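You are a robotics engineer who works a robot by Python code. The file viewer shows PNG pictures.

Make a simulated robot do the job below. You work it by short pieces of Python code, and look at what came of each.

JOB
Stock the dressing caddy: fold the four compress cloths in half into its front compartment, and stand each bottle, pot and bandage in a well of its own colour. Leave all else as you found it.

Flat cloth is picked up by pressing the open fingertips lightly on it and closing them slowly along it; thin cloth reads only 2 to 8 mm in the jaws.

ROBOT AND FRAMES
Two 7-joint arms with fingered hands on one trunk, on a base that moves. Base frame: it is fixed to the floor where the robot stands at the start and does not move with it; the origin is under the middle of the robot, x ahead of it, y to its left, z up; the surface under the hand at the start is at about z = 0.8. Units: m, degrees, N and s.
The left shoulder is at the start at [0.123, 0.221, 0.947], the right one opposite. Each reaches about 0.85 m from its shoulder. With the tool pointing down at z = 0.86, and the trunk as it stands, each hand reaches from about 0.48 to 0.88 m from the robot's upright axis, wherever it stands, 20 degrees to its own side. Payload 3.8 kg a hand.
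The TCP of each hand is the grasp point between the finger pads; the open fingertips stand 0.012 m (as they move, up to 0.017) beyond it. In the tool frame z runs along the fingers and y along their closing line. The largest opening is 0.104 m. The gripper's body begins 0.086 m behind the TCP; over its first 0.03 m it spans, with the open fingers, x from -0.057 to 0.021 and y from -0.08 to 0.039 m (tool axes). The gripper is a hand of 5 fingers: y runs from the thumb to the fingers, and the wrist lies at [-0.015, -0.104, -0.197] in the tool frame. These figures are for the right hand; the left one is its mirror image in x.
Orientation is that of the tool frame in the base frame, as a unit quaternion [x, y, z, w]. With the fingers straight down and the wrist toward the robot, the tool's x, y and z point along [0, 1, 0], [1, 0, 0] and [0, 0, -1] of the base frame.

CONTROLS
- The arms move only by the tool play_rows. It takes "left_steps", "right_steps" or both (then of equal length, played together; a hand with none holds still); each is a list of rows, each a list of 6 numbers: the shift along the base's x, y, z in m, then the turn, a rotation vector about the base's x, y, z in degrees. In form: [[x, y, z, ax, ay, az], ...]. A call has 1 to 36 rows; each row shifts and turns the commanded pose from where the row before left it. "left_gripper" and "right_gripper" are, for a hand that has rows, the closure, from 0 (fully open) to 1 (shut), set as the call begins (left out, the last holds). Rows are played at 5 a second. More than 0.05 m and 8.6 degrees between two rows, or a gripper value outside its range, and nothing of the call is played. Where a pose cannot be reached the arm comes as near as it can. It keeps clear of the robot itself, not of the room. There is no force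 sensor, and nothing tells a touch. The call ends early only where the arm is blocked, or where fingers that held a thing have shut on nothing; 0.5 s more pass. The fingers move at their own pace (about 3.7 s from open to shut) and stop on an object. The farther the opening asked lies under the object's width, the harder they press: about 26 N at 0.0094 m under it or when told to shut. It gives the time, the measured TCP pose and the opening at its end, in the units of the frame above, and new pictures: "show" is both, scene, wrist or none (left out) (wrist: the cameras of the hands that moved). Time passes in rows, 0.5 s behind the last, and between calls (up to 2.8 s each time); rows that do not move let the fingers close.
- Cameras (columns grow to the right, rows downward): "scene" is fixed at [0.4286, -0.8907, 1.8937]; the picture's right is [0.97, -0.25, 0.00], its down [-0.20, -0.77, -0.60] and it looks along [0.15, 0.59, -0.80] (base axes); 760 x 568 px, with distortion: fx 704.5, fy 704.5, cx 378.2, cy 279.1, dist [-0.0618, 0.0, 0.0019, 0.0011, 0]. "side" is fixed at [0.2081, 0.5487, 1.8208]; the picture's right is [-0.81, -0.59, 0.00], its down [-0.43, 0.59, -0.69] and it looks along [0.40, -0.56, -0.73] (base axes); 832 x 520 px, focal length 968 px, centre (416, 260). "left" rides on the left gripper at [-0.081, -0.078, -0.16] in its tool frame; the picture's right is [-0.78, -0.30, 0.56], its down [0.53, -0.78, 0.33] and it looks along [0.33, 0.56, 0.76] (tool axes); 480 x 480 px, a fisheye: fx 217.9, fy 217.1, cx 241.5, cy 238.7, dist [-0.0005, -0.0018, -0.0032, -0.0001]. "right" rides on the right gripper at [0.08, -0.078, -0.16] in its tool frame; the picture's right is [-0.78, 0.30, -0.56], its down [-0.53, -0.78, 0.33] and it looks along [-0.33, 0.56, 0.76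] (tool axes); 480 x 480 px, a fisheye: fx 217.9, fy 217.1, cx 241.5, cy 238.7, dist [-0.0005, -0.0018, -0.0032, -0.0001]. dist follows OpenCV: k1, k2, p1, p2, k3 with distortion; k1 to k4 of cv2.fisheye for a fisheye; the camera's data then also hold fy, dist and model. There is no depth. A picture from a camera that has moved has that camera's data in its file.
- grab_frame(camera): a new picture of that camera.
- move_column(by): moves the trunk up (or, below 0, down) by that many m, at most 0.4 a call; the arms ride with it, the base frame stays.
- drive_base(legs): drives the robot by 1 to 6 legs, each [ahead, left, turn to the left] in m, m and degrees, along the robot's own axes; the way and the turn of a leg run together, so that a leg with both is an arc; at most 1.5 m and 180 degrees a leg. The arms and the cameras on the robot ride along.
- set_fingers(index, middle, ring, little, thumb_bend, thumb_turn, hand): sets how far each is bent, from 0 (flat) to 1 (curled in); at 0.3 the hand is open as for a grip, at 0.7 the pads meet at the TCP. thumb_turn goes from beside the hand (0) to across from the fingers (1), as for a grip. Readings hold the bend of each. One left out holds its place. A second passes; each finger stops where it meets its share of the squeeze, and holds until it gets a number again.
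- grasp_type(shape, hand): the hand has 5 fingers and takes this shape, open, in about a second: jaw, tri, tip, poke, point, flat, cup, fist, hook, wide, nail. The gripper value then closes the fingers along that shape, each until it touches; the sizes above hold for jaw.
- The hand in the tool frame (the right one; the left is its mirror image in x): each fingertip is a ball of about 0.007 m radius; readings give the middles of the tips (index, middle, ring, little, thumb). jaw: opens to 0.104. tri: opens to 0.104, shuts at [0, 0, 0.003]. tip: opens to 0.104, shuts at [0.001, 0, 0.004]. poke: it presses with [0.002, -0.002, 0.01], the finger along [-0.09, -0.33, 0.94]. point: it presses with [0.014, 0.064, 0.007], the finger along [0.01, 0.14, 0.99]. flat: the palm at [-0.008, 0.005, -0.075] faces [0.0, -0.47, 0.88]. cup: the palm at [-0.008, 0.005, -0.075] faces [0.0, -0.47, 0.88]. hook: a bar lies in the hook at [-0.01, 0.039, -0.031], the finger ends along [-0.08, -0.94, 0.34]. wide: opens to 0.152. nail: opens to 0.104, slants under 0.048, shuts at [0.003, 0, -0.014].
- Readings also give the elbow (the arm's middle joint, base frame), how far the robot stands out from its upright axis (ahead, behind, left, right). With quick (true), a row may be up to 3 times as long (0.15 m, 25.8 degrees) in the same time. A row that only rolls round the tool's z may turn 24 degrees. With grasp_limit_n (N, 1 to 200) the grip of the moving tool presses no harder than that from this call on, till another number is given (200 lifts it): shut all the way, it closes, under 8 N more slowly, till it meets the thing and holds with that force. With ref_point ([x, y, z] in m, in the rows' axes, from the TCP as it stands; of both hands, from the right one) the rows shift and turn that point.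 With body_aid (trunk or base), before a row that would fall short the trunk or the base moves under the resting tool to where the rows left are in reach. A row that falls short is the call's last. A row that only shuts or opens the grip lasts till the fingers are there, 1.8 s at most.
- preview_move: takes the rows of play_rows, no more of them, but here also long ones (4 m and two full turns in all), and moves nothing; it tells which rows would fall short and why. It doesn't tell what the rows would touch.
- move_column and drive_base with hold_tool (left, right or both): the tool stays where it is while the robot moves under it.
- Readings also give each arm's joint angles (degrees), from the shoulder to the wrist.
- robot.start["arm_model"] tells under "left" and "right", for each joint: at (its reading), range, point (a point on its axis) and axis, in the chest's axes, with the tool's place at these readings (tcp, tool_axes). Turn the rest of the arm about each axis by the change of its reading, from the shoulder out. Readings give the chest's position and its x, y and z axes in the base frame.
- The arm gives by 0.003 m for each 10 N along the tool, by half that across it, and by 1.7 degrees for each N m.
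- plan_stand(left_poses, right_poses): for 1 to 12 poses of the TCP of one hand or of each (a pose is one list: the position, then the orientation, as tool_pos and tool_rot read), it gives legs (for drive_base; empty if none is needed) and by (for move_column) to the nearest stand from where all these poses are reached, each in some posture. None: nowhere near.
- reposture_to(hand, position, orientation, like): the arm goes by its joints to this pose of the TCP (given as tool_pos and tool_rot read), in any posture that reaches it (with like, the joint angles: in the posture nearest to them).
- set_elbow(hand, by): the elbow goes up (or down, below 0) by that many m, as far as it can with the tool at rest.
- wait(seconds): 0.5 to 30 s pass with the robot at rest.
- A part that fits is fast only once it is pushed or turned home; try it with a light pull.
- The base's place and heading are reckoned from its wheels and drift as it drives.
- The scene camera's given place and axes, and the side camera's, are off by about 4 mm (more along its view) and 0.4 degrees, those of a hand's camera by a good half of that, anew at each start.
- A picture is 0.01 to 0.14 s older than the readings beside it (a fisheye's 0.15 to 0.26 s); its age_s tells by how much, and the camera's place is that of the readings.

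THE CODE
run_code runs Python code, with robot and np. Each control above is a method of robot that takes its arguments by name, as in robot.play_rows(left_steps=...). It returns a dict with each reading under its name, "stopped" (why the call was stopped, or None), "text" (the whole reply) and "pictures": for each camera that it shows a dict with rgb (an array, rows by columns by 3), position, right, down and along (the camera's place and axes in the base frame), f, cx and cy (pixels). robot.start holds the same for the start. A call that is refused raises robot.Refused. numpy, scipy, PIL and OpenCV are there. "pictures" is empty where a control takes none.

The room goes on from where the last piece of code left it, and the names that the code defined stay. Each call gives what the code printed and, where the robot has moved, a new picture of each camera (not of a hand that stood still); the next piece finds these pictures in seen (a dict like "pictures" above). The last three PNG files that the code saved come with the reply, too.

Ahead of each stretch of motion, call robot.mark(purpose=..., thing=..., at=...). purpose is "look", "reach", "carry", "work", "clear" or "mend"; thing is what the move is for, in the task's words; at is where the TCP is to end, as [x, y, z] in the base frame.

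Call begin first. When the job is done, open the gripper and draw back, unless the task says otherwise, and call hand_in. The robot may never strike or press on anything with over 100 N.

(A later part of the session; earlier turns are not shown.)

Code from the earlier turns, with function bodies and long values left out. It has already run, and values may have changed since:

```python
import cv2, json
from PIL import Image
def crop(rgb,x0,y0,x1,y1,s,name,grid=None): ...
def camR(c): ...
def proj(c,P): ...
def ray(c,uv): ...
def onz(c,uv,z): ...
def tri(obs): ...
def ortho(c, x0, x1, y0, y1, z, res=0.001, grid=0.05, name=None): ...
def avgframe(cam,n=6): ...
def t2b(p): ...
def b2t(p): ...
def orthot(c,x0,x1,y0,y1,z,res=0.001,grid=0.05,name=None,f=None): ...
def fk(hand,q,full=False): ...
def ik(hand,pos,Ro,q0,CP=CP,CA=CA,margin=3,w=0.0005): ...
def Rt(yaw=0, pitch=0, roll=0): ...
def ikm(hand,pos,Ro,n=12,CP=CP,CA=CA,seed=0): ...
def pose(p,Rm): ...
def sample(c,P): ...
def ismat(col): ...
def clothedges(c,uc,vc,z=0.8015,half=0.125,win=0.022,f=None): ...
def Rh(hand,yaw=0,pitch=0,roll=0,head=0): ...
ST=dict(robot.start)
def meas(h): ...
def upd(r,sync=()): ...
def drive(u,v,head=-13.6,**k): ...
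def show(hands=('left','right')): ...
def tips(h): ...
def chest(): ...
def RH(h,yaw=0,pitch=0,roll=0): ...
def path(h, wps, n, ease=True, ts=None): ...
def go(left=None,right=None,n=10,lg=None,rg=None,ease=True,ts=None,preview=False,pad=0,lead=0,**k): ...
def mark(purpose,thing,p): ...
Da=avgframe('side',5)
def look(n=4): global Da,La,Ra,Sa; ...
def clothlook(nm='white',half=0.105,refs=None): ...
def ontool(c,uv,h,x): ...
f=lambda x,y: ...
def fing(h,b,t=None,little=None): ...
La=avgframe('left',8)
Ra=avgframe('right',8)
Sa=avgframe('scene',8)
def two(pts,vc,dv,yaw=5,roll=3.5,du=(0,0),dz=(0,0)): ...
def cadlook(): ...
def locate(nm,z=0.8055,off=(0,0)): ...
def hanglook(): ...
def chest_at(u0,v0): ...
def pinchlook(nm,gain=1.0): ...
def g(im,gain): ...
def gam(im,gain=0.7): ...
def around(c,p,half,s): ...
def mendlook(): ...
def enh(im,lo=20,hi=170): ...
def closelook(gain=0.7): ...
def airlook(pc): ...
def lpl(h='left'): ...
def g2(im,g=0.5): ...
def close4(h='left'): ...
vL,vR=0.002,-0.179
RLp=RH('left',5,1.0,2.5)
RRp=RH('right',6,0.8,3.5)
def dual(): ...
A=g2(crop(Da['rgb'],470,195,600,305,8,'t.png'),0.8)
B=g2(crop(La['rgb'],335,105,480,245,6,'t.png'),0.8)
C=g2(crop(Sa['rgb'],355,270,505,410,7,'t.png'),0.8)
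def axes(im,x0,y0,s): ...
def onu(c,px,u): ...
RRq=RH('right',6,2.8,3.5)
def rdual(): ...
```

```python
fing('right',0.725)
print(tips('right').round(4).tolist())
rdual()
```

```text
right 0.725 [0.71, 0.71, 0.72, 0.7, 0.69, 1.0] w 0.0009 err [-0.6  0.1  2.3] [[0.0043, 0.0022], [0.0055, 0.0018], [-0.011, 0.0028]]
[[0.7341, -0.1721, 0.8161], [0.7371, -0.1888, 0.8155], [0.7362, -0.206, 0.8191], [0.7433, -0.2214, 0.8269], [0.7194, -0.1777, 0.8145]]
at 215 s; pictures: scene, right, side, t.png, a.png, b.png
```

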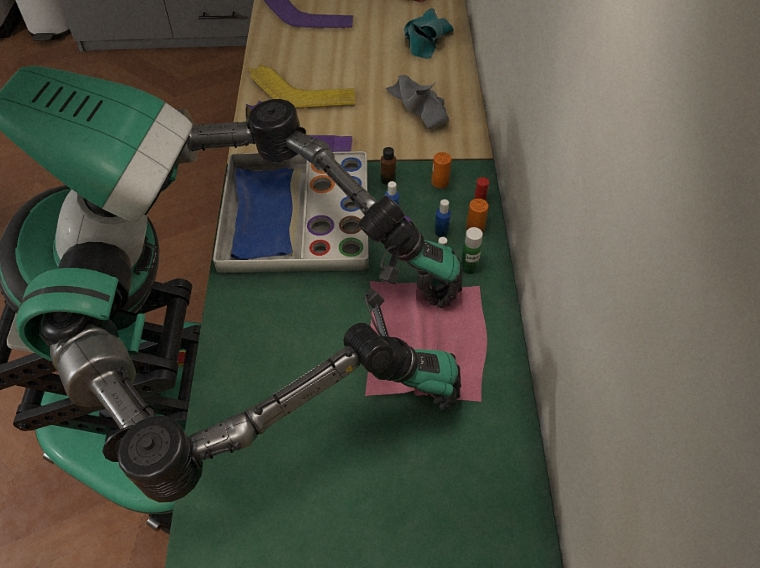

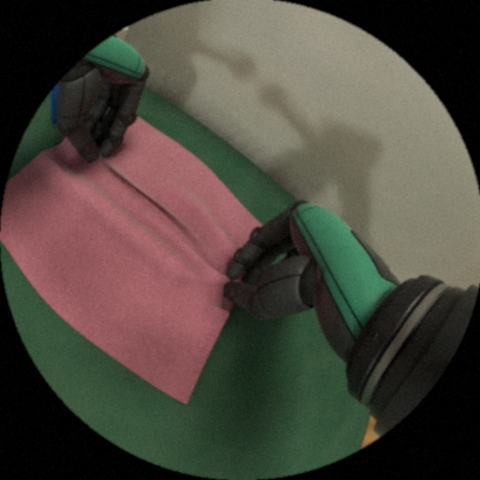

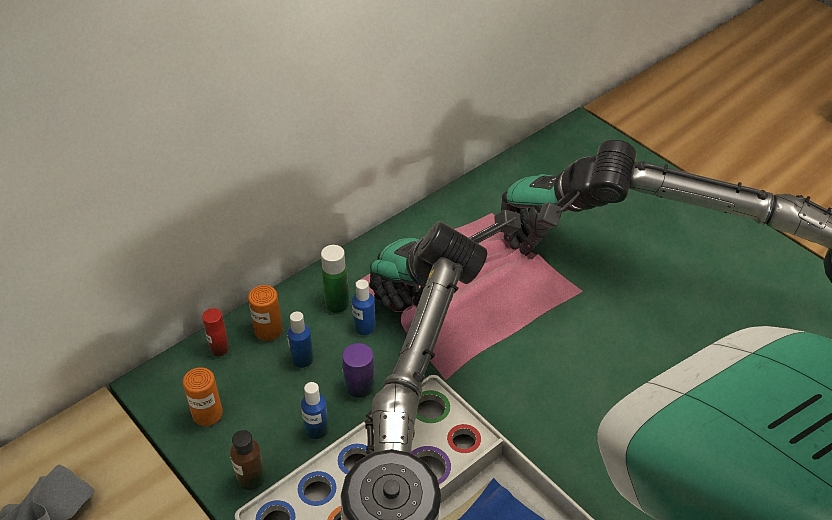

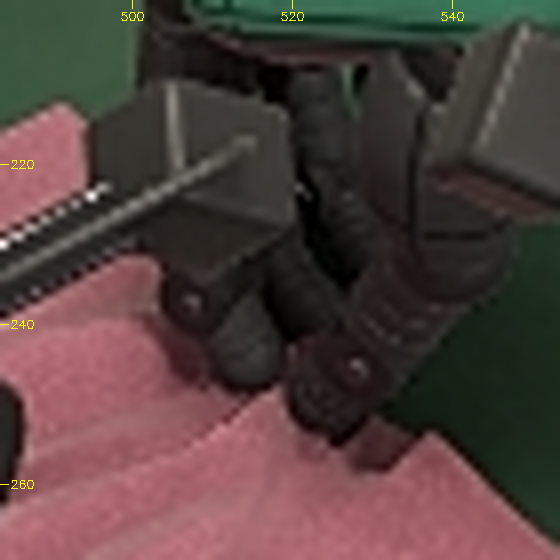

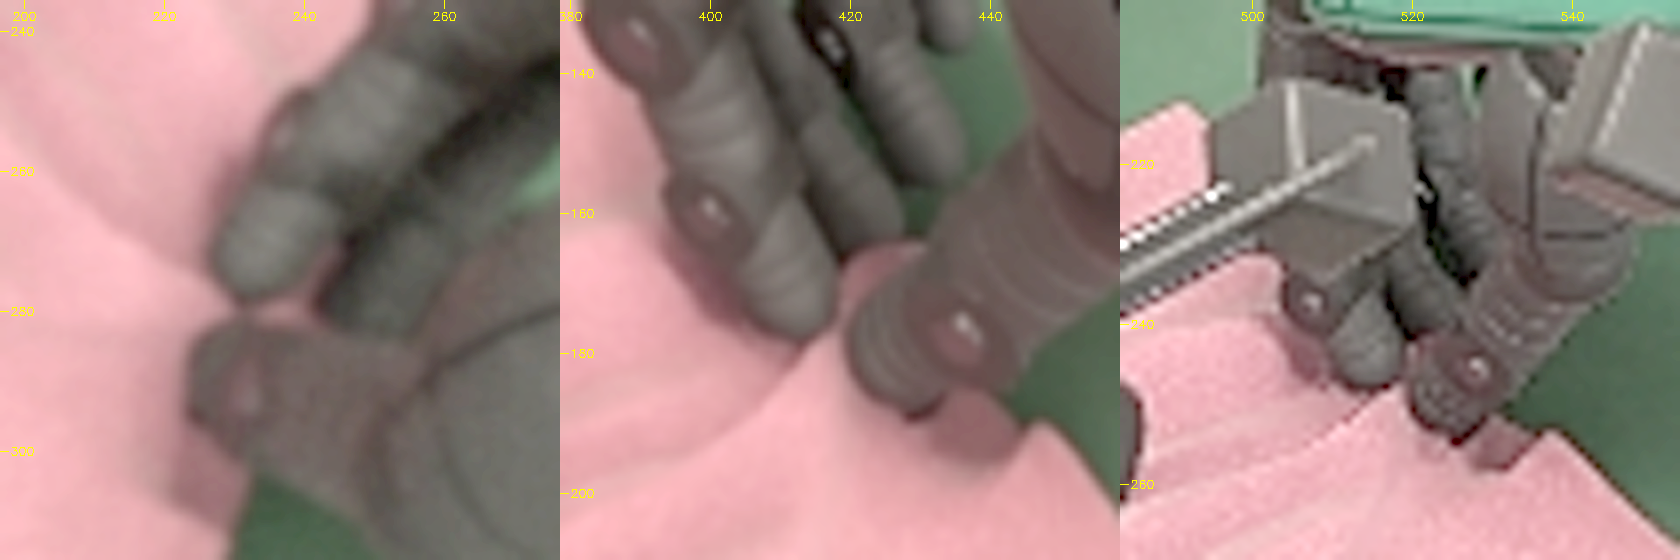

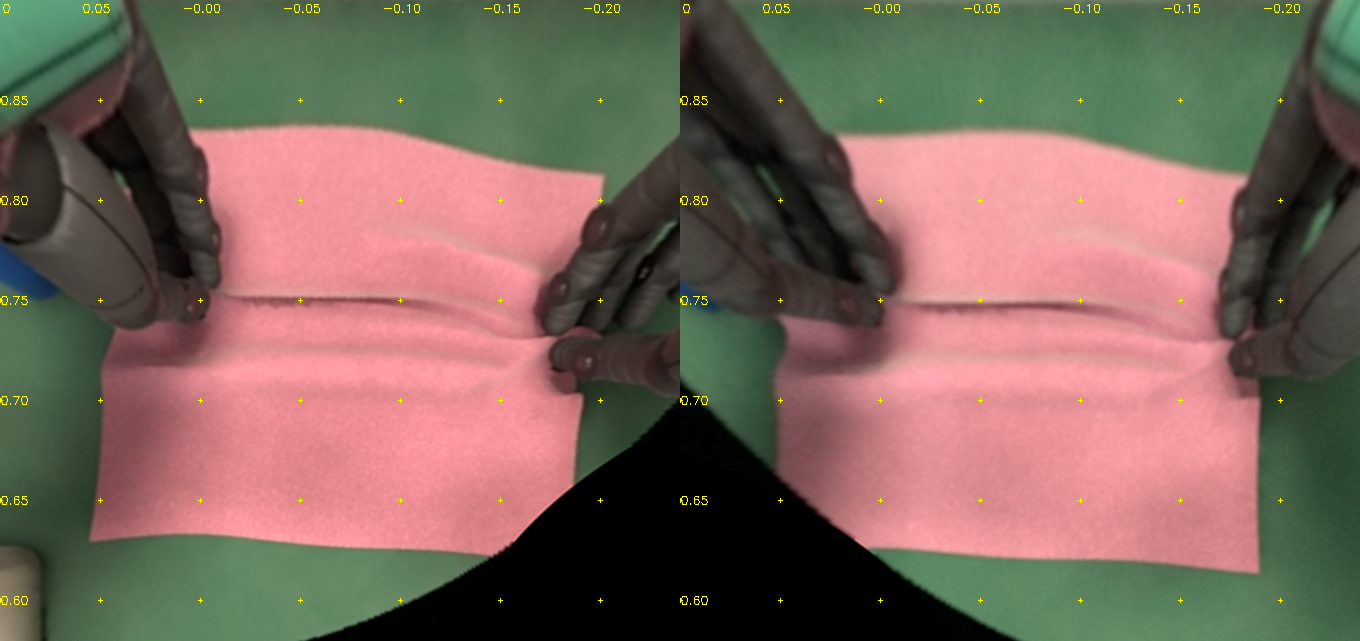

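```python
mark('work','pink compress cloth',[0.738,-0.088,0.985])
go(right=[([0.731,vR,0.8172],RRq)],n=1,ease=False)
fing('right',0.725)
go(left=[([0.748,0.002,0.826],RLp),([0.739,0.001,0.865],RLp)],right=[([0.732,vR,0.828],RRq),([0.735,-0.180,0.865],RRp)],n=7)
show(); dual()
```

```text
right 0.725 [0.71, 0.71, 0.72, 0.7, 0.69, 1.0] w 0.0006 err [-0.3 -0.   0.6] [[0.0043, 0.0022], [0.0055, 0.0018], [-0.011, 0.0028]]
left t-pos [0.74   0.001  0.8641] err mm [ 1.   0.  -0.9] rot err [ 0.12  0.02 -0.18] w 0.0 bend [0.71, 0.72, 0.72, 0.7, 0.69, 1.0] q [124.5, 5.4, -86.5, 63.7, 68.1, -74.8, 56.5]
right t-pos [ 0.7351 -0.1796  0.865 ] err mm [0.1 0.4 0. ] rot err [0.18 0.17 0.12] w 0.0 bend [0.71, 0.72, 0.72, 0.7, 0.7, 1.0] q [128.5, 54.6, -92.1, 86.1, 83.9, -65.2, 29.1]
at 219 s; pictures: scene, right, left, side, t.png, a.png, b.png
```

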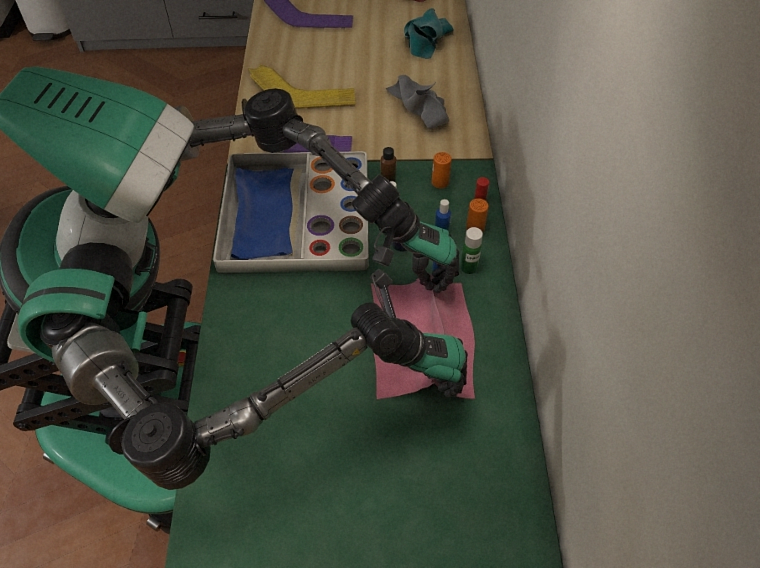

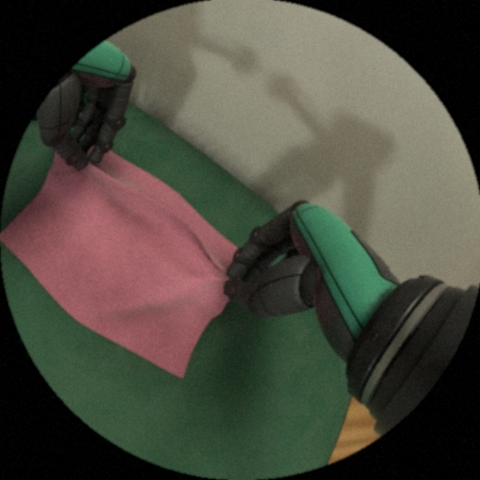

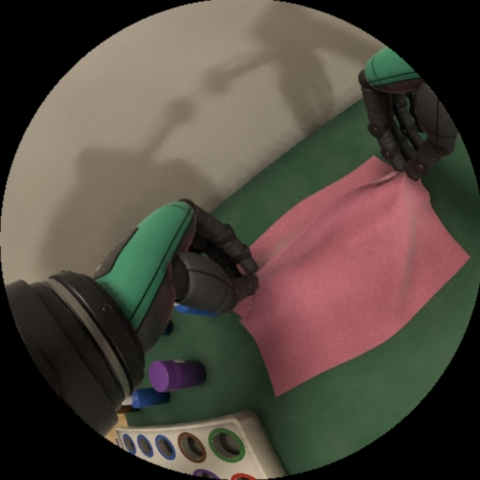

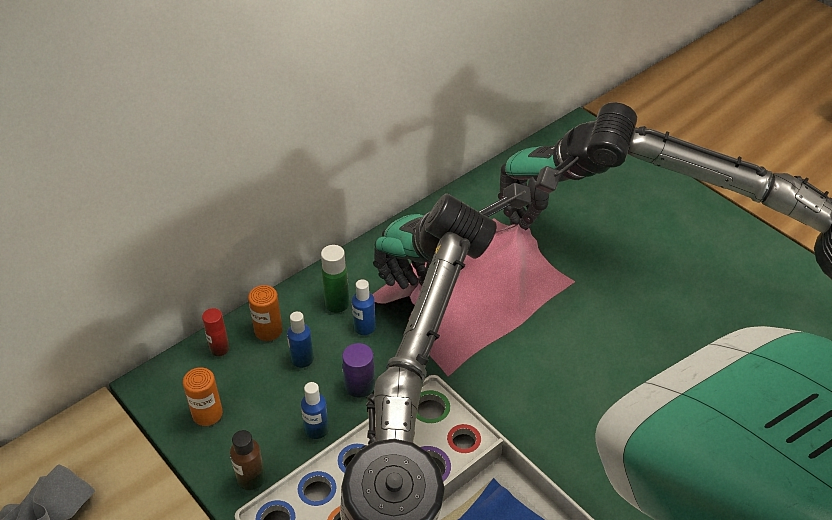

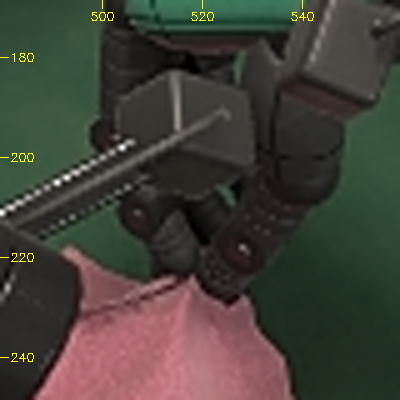

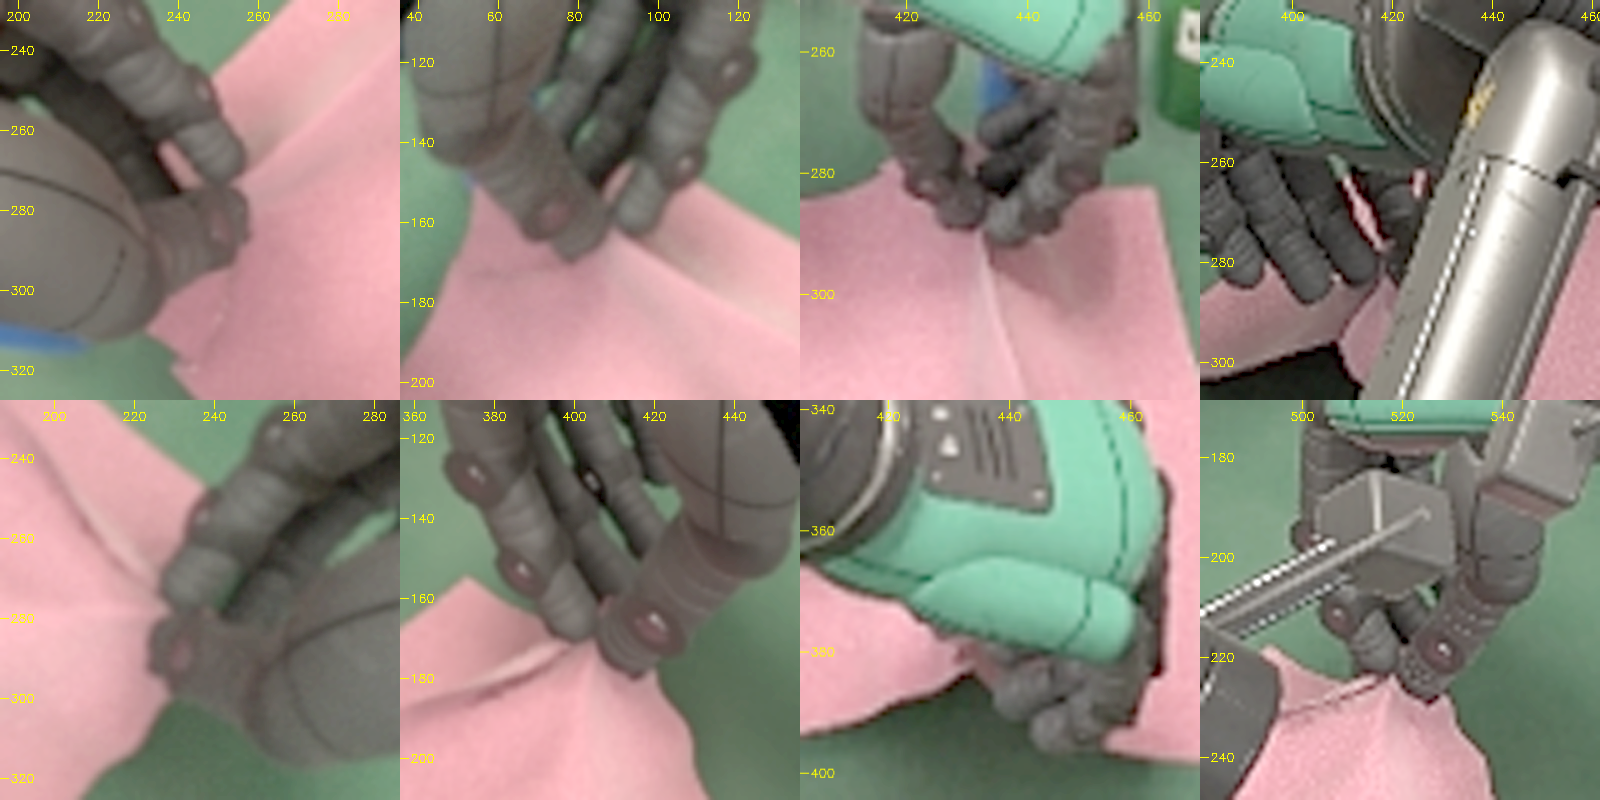

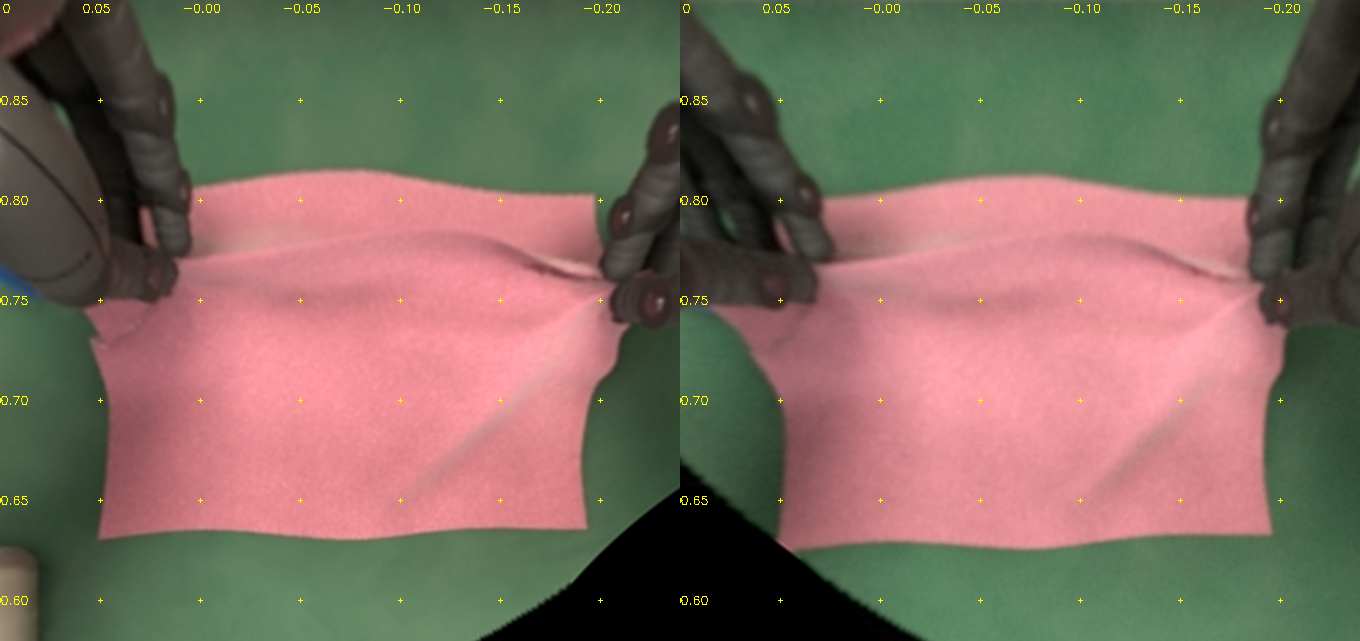

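```python
RLc=RH('left',5,2,2.5); RRc=RH('right',6,2,3.5)
go(left=[([0.732,0.000,0.99],RLc)],right=[([0.730,-0.180,0.988],RRc)],n=14)
show()
def air2(pc):
    look(8)
    A=np.vstack([np.hstack([g2(around(Sa,pc,107,3)[:640,:640],0.8),g2(around(Da,pc,107,3)[:640,:640],0.8)]),np.hstack([g2(cv2.resize(La['rgb'],(640,640)),0.8),g2(cv2.resize(Ra['rgb'],(640,640)),0.8)])])
    Image.fromarray(A).save('a.png')
air2([0.73,-0.09,0.92])
```

```text
left t-pos [ 0.7326 -0.      0.989 ] err mm [ 0.6 -0.  -1. ] rot err [-0.22  0.17 -0.17] w 0.0 bend [0.71, 0.72, 0.72, 0.7, 0.69, 1.0] q [134.0, -0.9, -78.1, 50.0, 72.1, -83.2, 46.7]
right t-pos [ 0.7307 -0.18    0.9878] err mm [ 0.7 -0.  -0.2] rot err [-0.07  0.19  0.16] w 0.0 bend [0.71, 0.72, 0.72, 0.7, 0.7, 1.0] q [137.2, 48.1, -86.0, 75.2, 88.3, -77.8, 23.5]
at 223 s; pictures: scene, right, left, side, t.png, a.png
```

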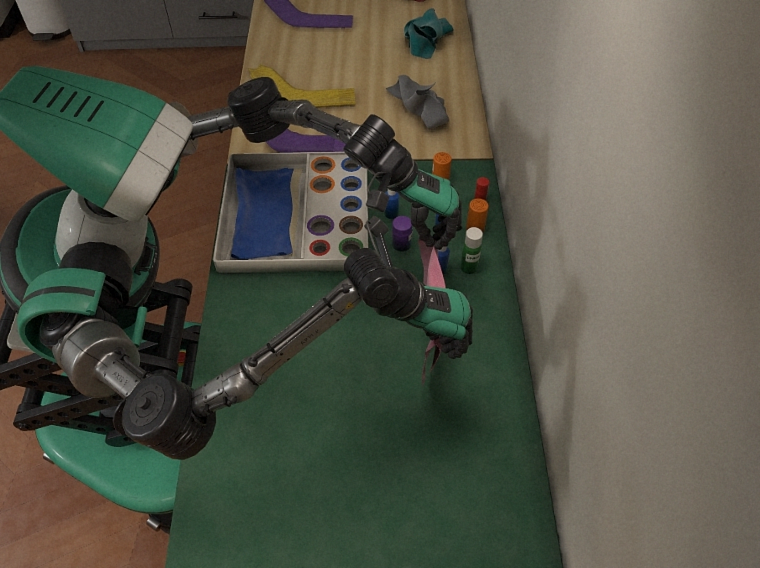

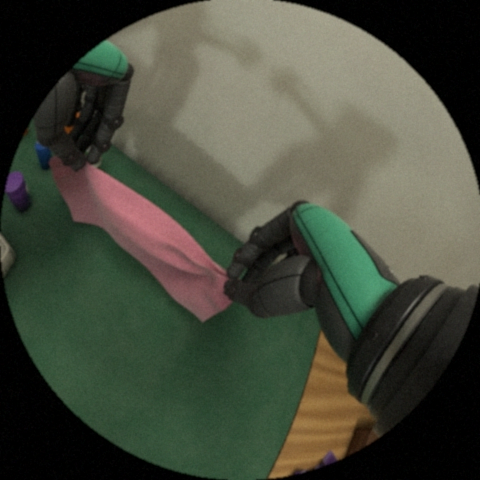

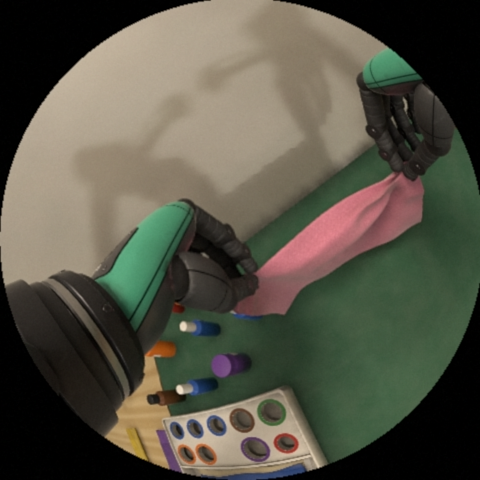

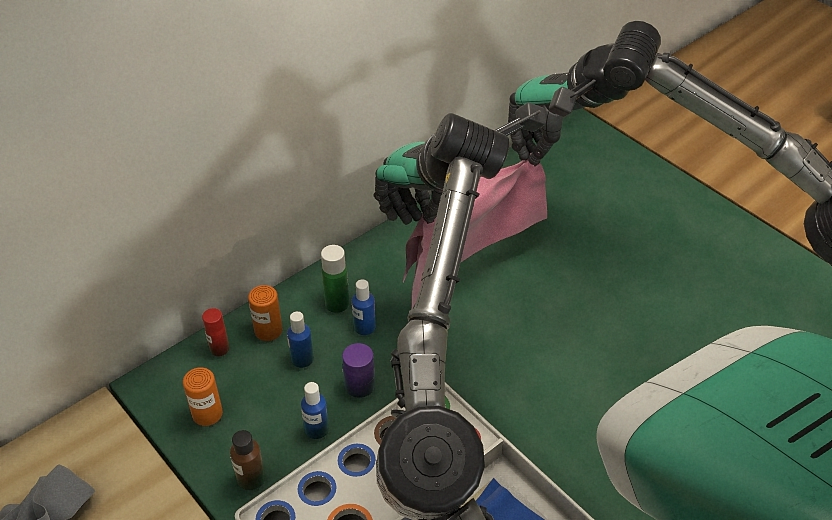

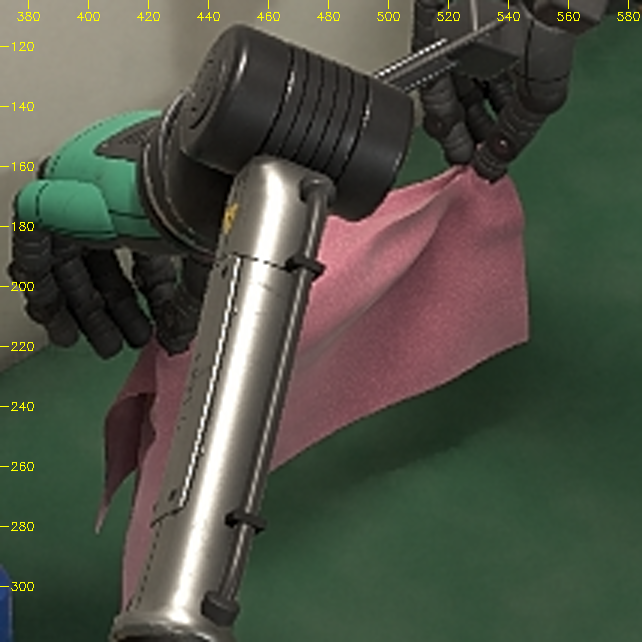

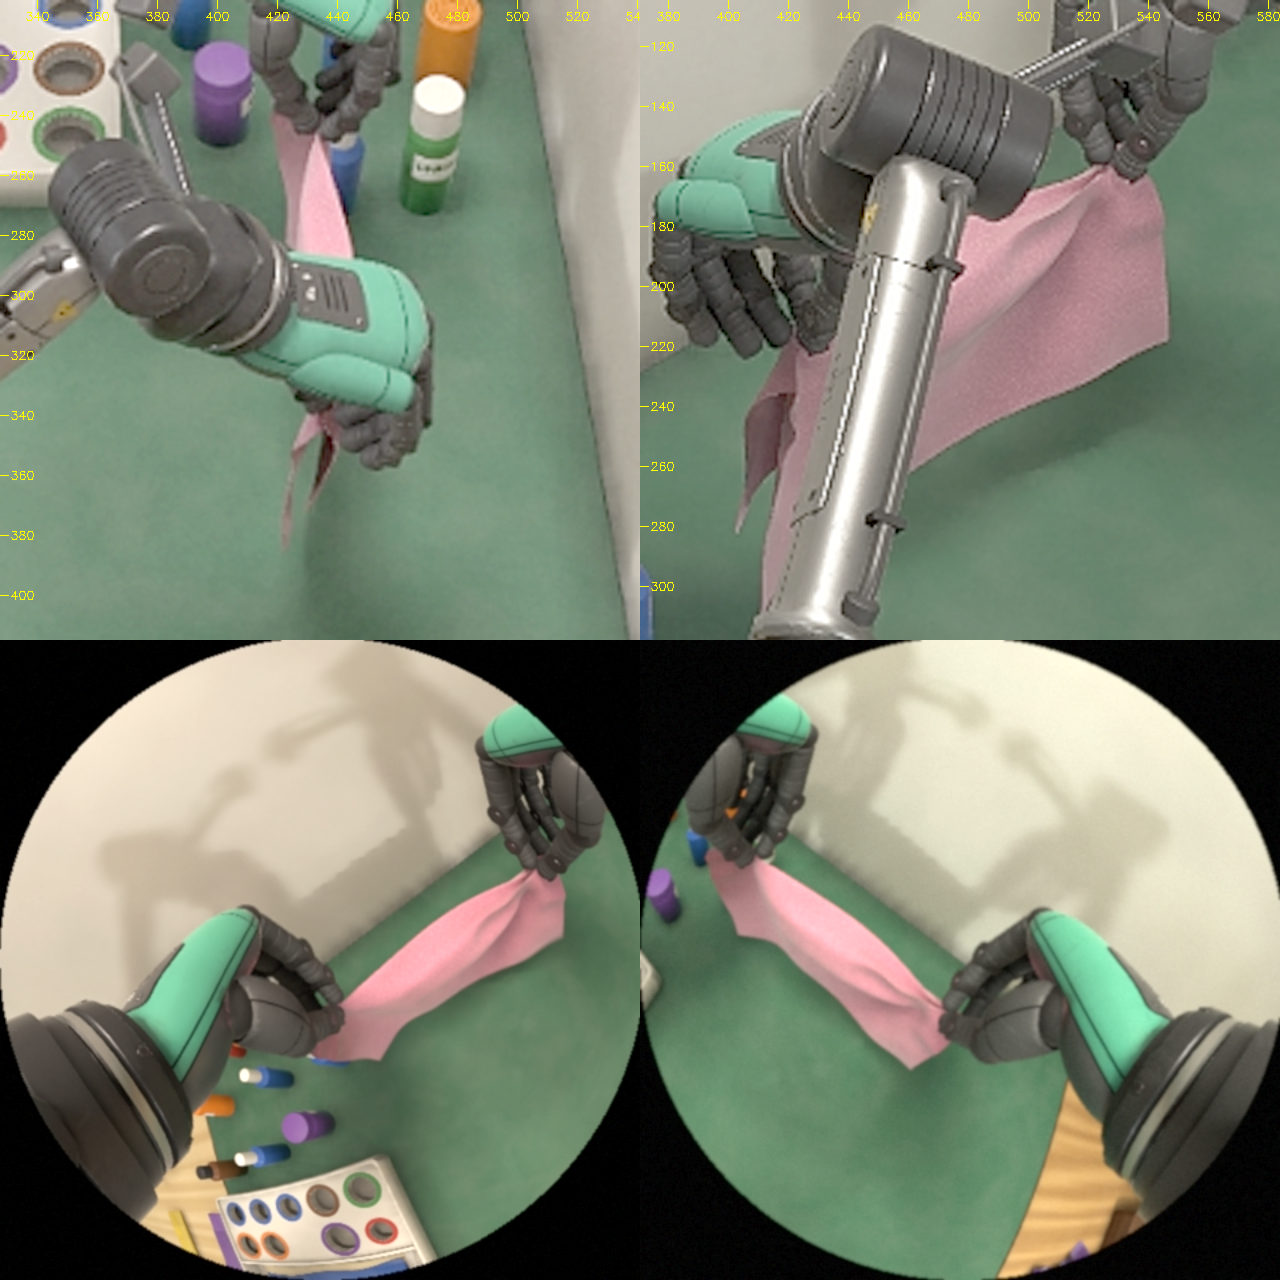

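```python
for nm,obs in dict(NR=[(La,(423,221)),(Ra,(203.3,321))],NL=[(La,(285.8,315)),(Ra,(73.5,221))],NR2=[(Sa,(423,385)),(Ra,(203.3,321))],NR3=[(Sa,(423,385)),(Da,(547,218))]).items():
    P,e=tri(obs); print(nm,b2t(P).round(4),e)
def onv(c,px,v):
    a=b2t(onz(c,px,0.8)[0]); b=b2t(onz(c,px,1.0)[0]); t=(v-a[1])/(b[1]-a[1]); return (a+t*(b-a)).round(4)
for v in(-0.19,-0.2): print('FR',onv(Sa,(431,371),v),'NR',onv(Sa,(423,385),v))
for v in(0.03,0.04,0.05): print('FL',onv(Da,(403,282),v))
```

```text
NR [ 0.7056 -0.2031  0.882 ] [-0.6 -0.7 -0.5  0.7]
NL [0.7199 0.0236 0.8501] [ 0.5  1.1  0.9 -0.8]
NR2 [ 0.7076 -0.2066  0.8719] [ 1.4 -0.4 -0.4  1.2]
NR3 [ 0.7044 -0.2013  0.859 ] [-1.1  0.6 -1.  -0.5]
FR [ 0.7184 -0.19    0.8873] NR [ 0.7077 -0.19    0.8403]
FR [ 0.7168 -0.2     0.9048] NR [ 0.7063 -0.2     0.8586]
FL [0.7455 0.03   0.854 ]
FL [0.7333 0.04   0.8715]
FL [0.7212 0.05   0.889 ]
at 223 s; pictures: none, as the robot has not moved
```

```python
mark('carry','pink compress cloth',[0.474,0.235,0.99])
r=drive(-0.218,0.078,head=-13.6)
print(r['stopped'],ST['robot x, y, heading'],b2t([*ST['robot x, y, heading'][:2],0])); show()
air2([0.48,-0.09,0.92])
```

```text
None [-0.1978, 0.1282, -14.0] [-0.2223991   0.07809429  0.        ]
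left t-pos [ 0.4764 -0.003   0.9901] err mm [0. 0. 0.] rot err [0. 0. 0.] w 0.0 bend [0.71, 0.72, 0.72, 0.7, 0.69, 1.0] q [134.0, -0.8, -78.1, 50.0, 72.1, -83.2, 46.7]
right t-pos [ 0.4735 -0.1833  0.9889] err mm [0. 0. 0.] rot err [0. 0. 0.] w 0.0 bend [0.71, 0.72, 0.72, 0.7, 0.7, 1.0] q [137.2, 48.4, -86.0, 75.6, 88.2, -77.6, 23.7]
at 228 s; pictures: scene, right, left, side, t.png, a.png
```

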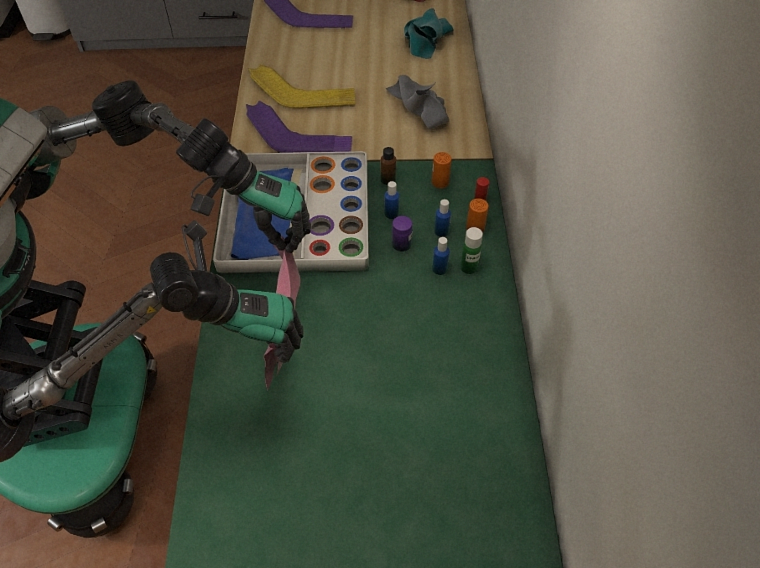

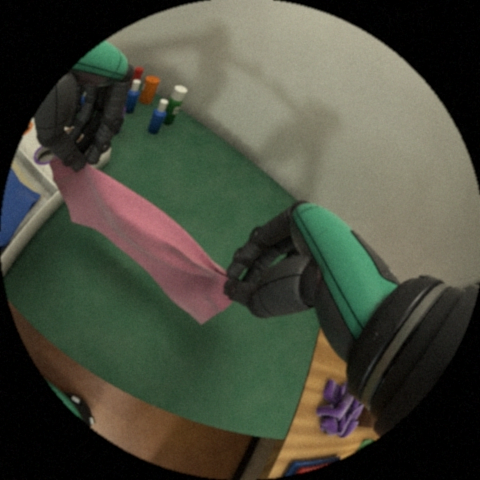

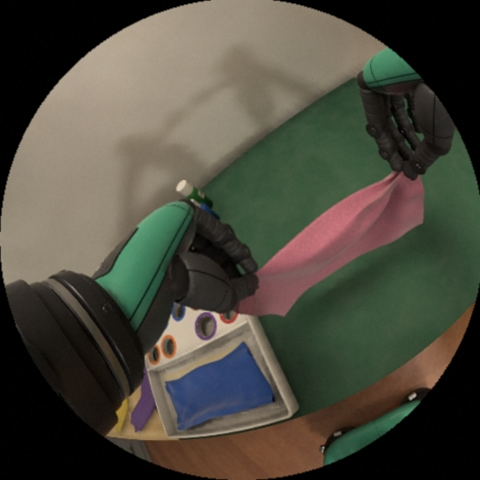

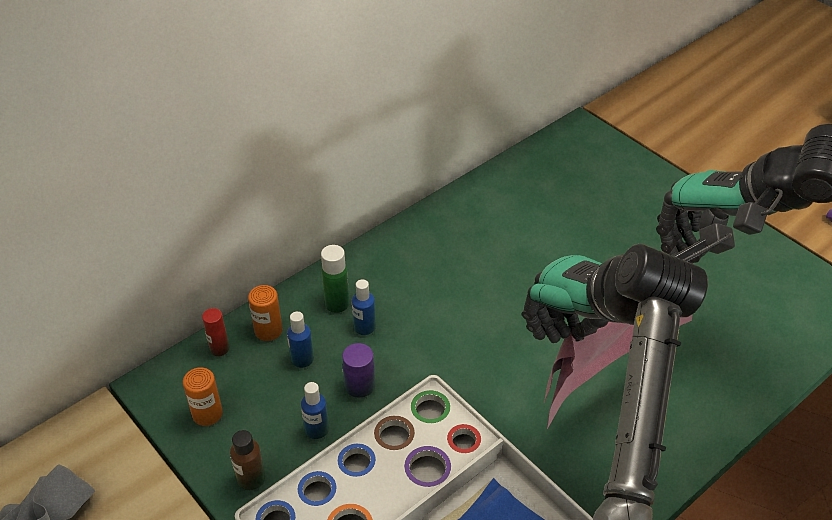

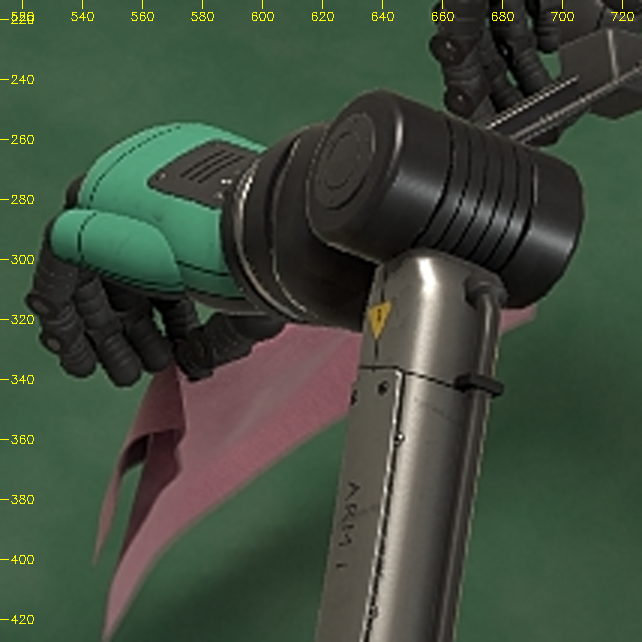

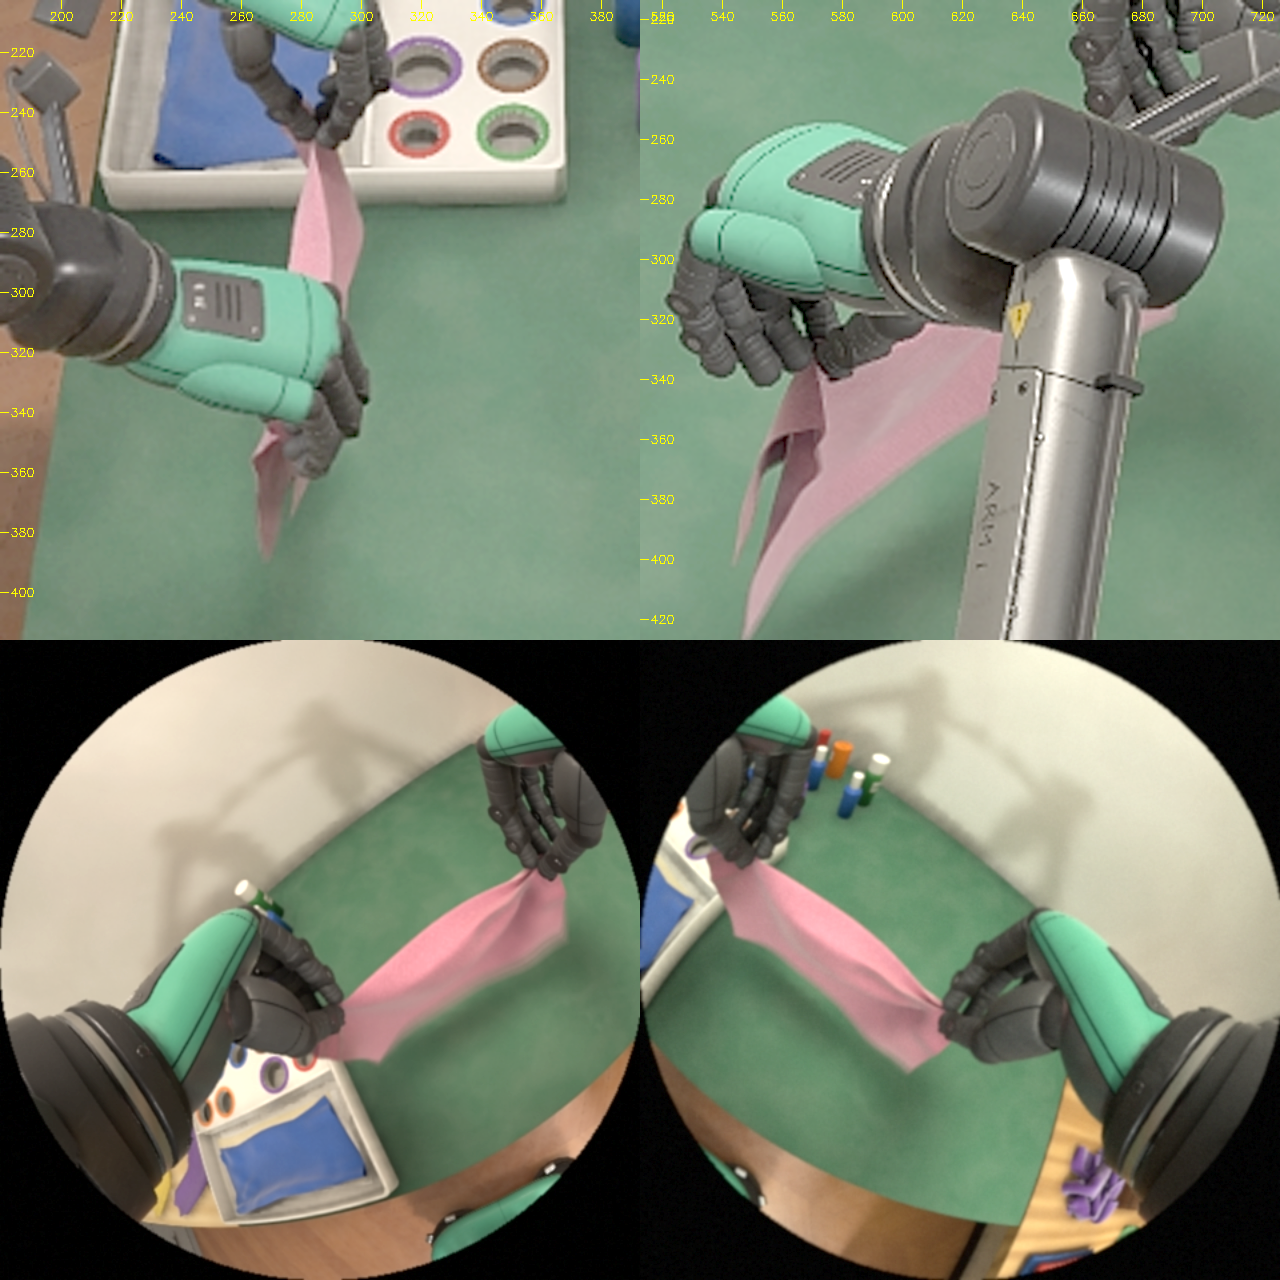

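```python
mark('carry','pink compress cloth',[0.481,0.226,0.986])
Lw=[([0.479,0.12+0.09,0.996],RH('left',5,4,2.5)),([0.480,0.226+0.09,0.987],RH('left',5,6,2.5))]
Rw=[([0.478,0.12-0.09,0.995],RH('right',6,4,3.5)),([0.482,0.226-0.09,0.986],RH('right',6,7,3.5))]
go(left=Lw,right=Rw,n=22)
show(); hanglook()
```

```text
left t-pos [0.4807 0.3164 0.987 ] err mm [0.7 0.4 0. ] rot err [0.01 0.17 0.06] w 0.0 bend [0.71, 0.72, 0.72, 0.7, 0.69, 1.0] q [127.0, 47.6, -71.7, 80.4, 76.2, -80.5, 28.2]
right t-pos [0.483  0.1363 0.9859] err mm [ 1.   0.3 -0.1] rot err [-0.21  0.12  0.06] w 0.0 bend [0.71, 0.72, 0.72, 0.7, 0.7, 1.0] q [137.8, 7.1, -88.1, 61.5, 77.5, -75.0, 52.1]
at 234 s; pictures: scene, right, left, side, a.png, b.png, c.png
```

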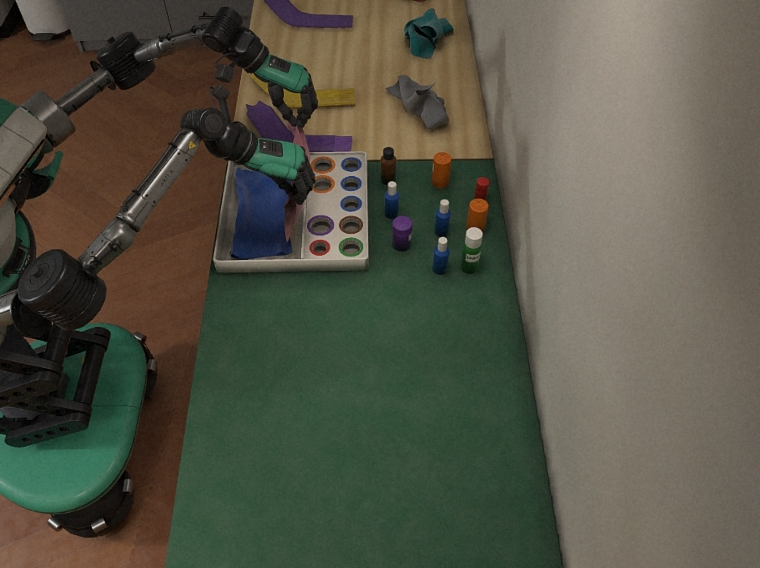

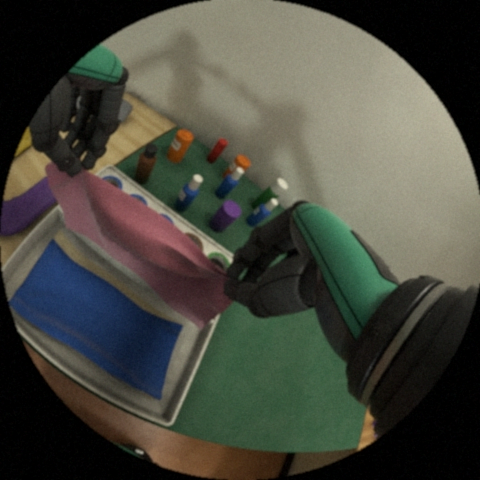

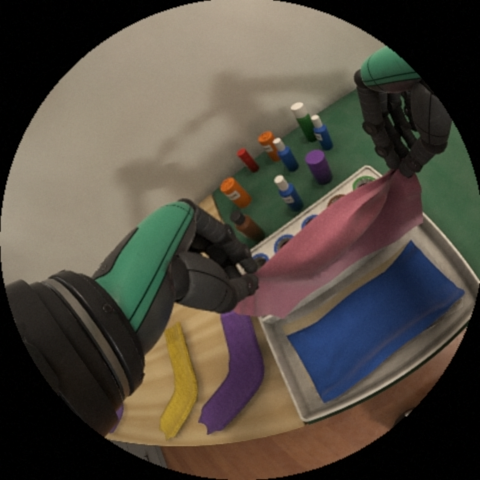

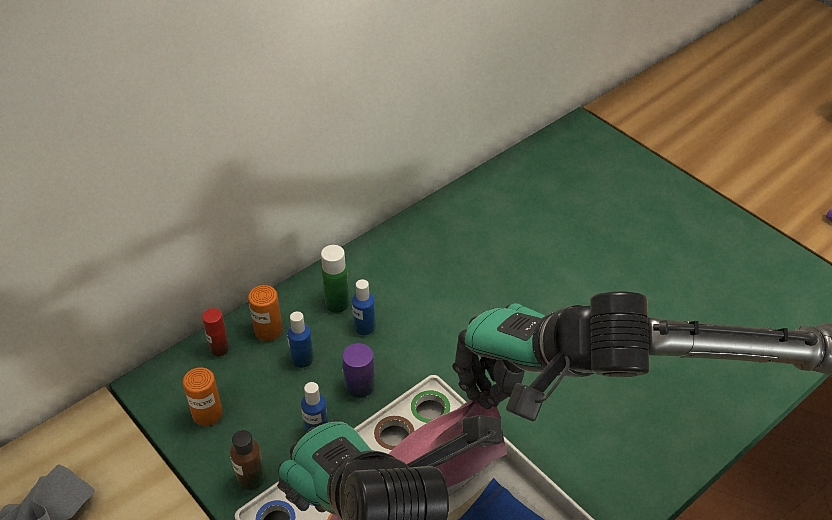

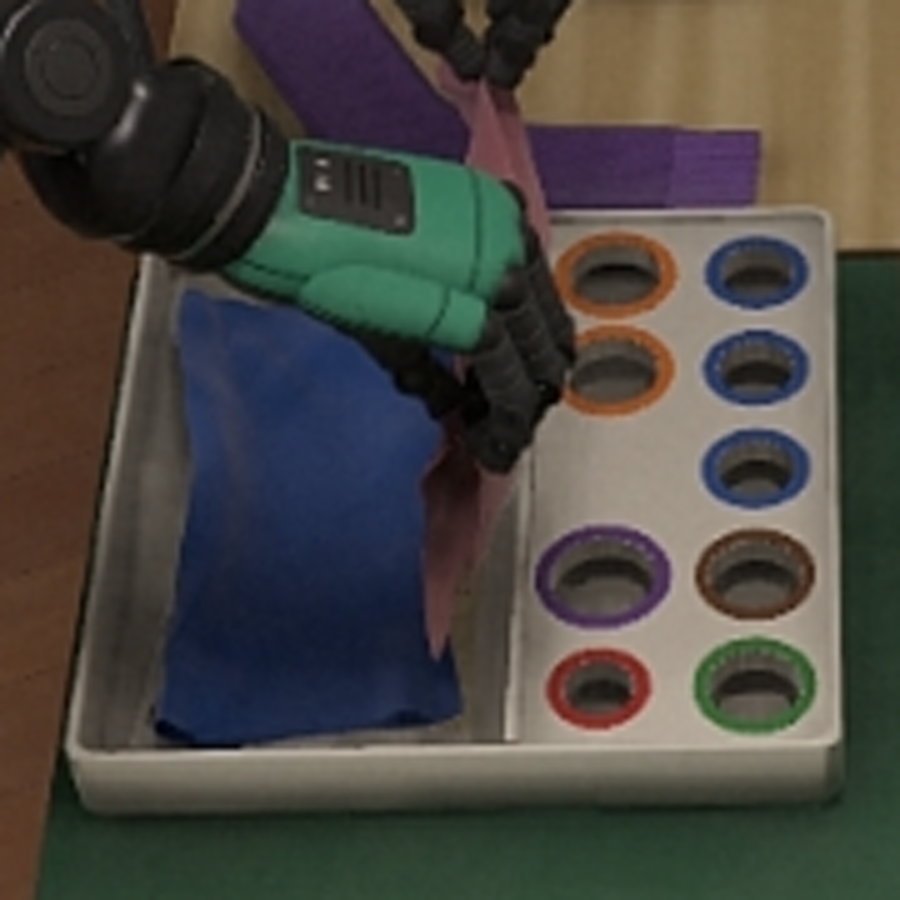

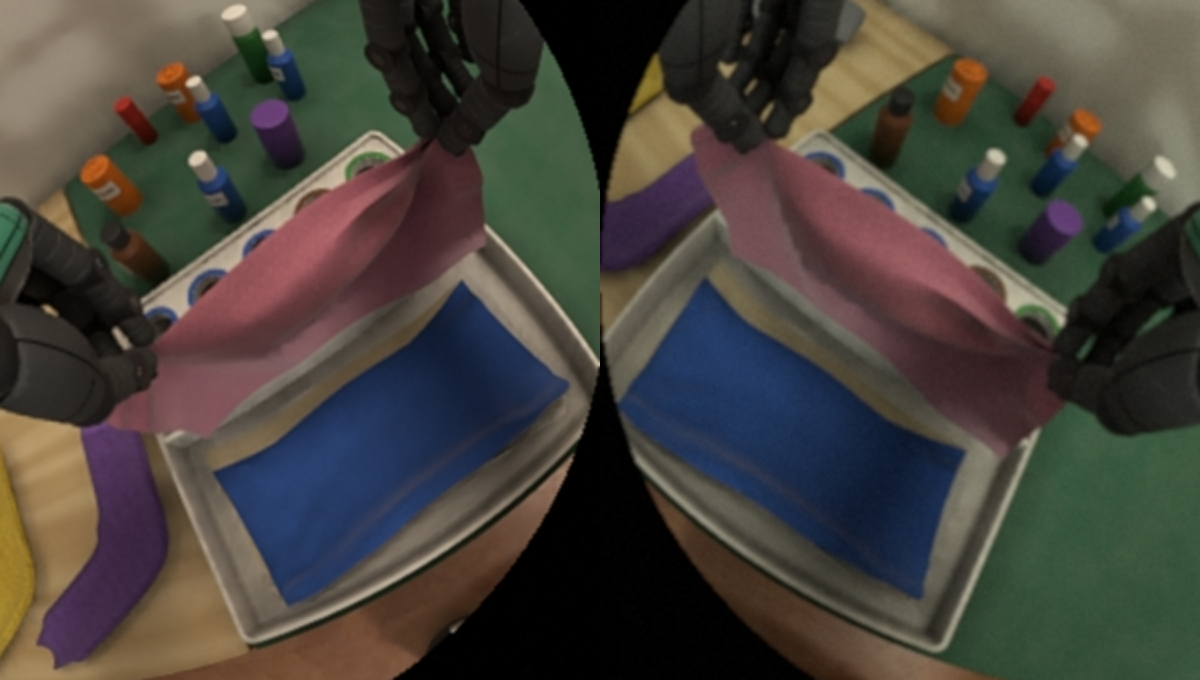

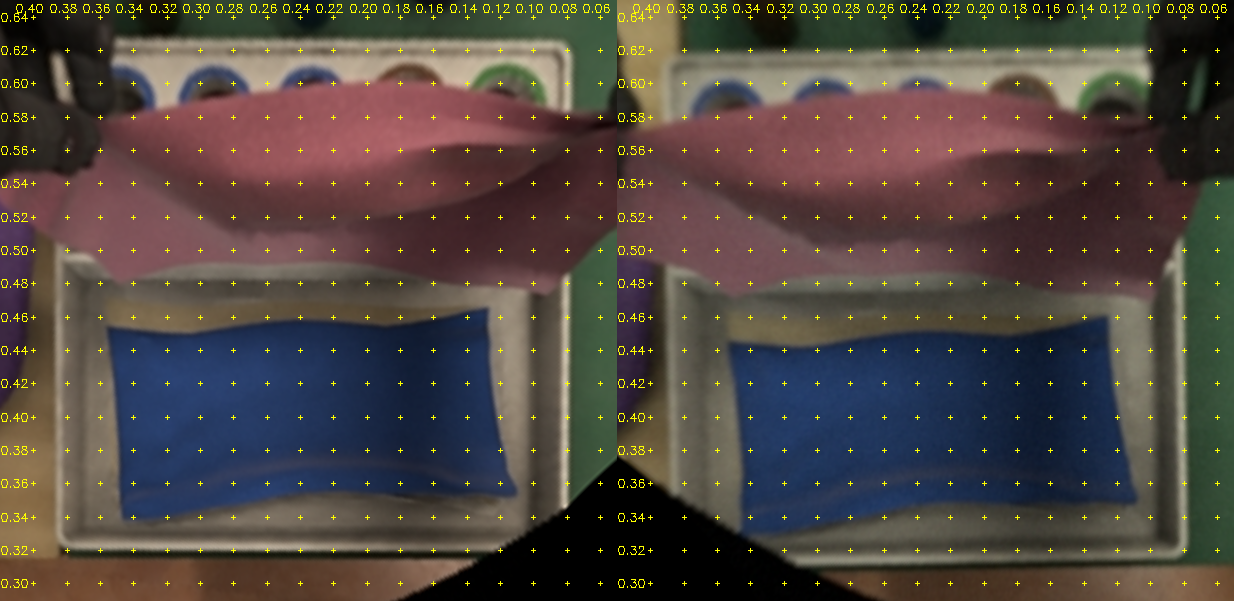

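```python
mark('carry','pink compress cloth',[0.366,0.234,0.857])
vc=0.234
Lw=[([0.473,vc+0.09,0.972],RH('left',5,7,2.5)),([0.468,vc+0.09,0.950],RH('left',5,8,2.5)),([0.452,vc+0.09,0.928],RH('left',5,9,2.5))]
Rw=[([0.477,vc-0.09,0.964],RH('right',6,10,3.5)),([0.472,vc-0.09,0.938],RH('right',6,12,3.5)),([0.456,vc-0.09,0.916],RH('right',6,13,3.5))]
go(left=Lw,right=Rw,n=10)
show(); cadlook()
```

```text
left t-pos [0.4527 0.3242 0.9275] err mm [ 0.7  0.2 -0.5] rot err [-0.    0.05  0.26] w 0.0 bend [0.71, 0.72, 0.72, 0.7, 0.69, 1.0] q [121.4, 59.5, -74.0, 97.9, 73.2, -72.5, 35.6]
right t-pos [0.4572 0.1443 0.9154] err mm [ 1.2  0.3 -0.6] rot err [-0.09 -0.05  0.01] w 0.0 bend [0.71, 0.72, 0.72, 0.7, 0.7, 1.0] q [135.9, 14.8, -95.4, 83.9, 66.6, -68.7, 71.1]
at 237 s; pictures: scene, right, left, side, a.png, b.png, c.png
```

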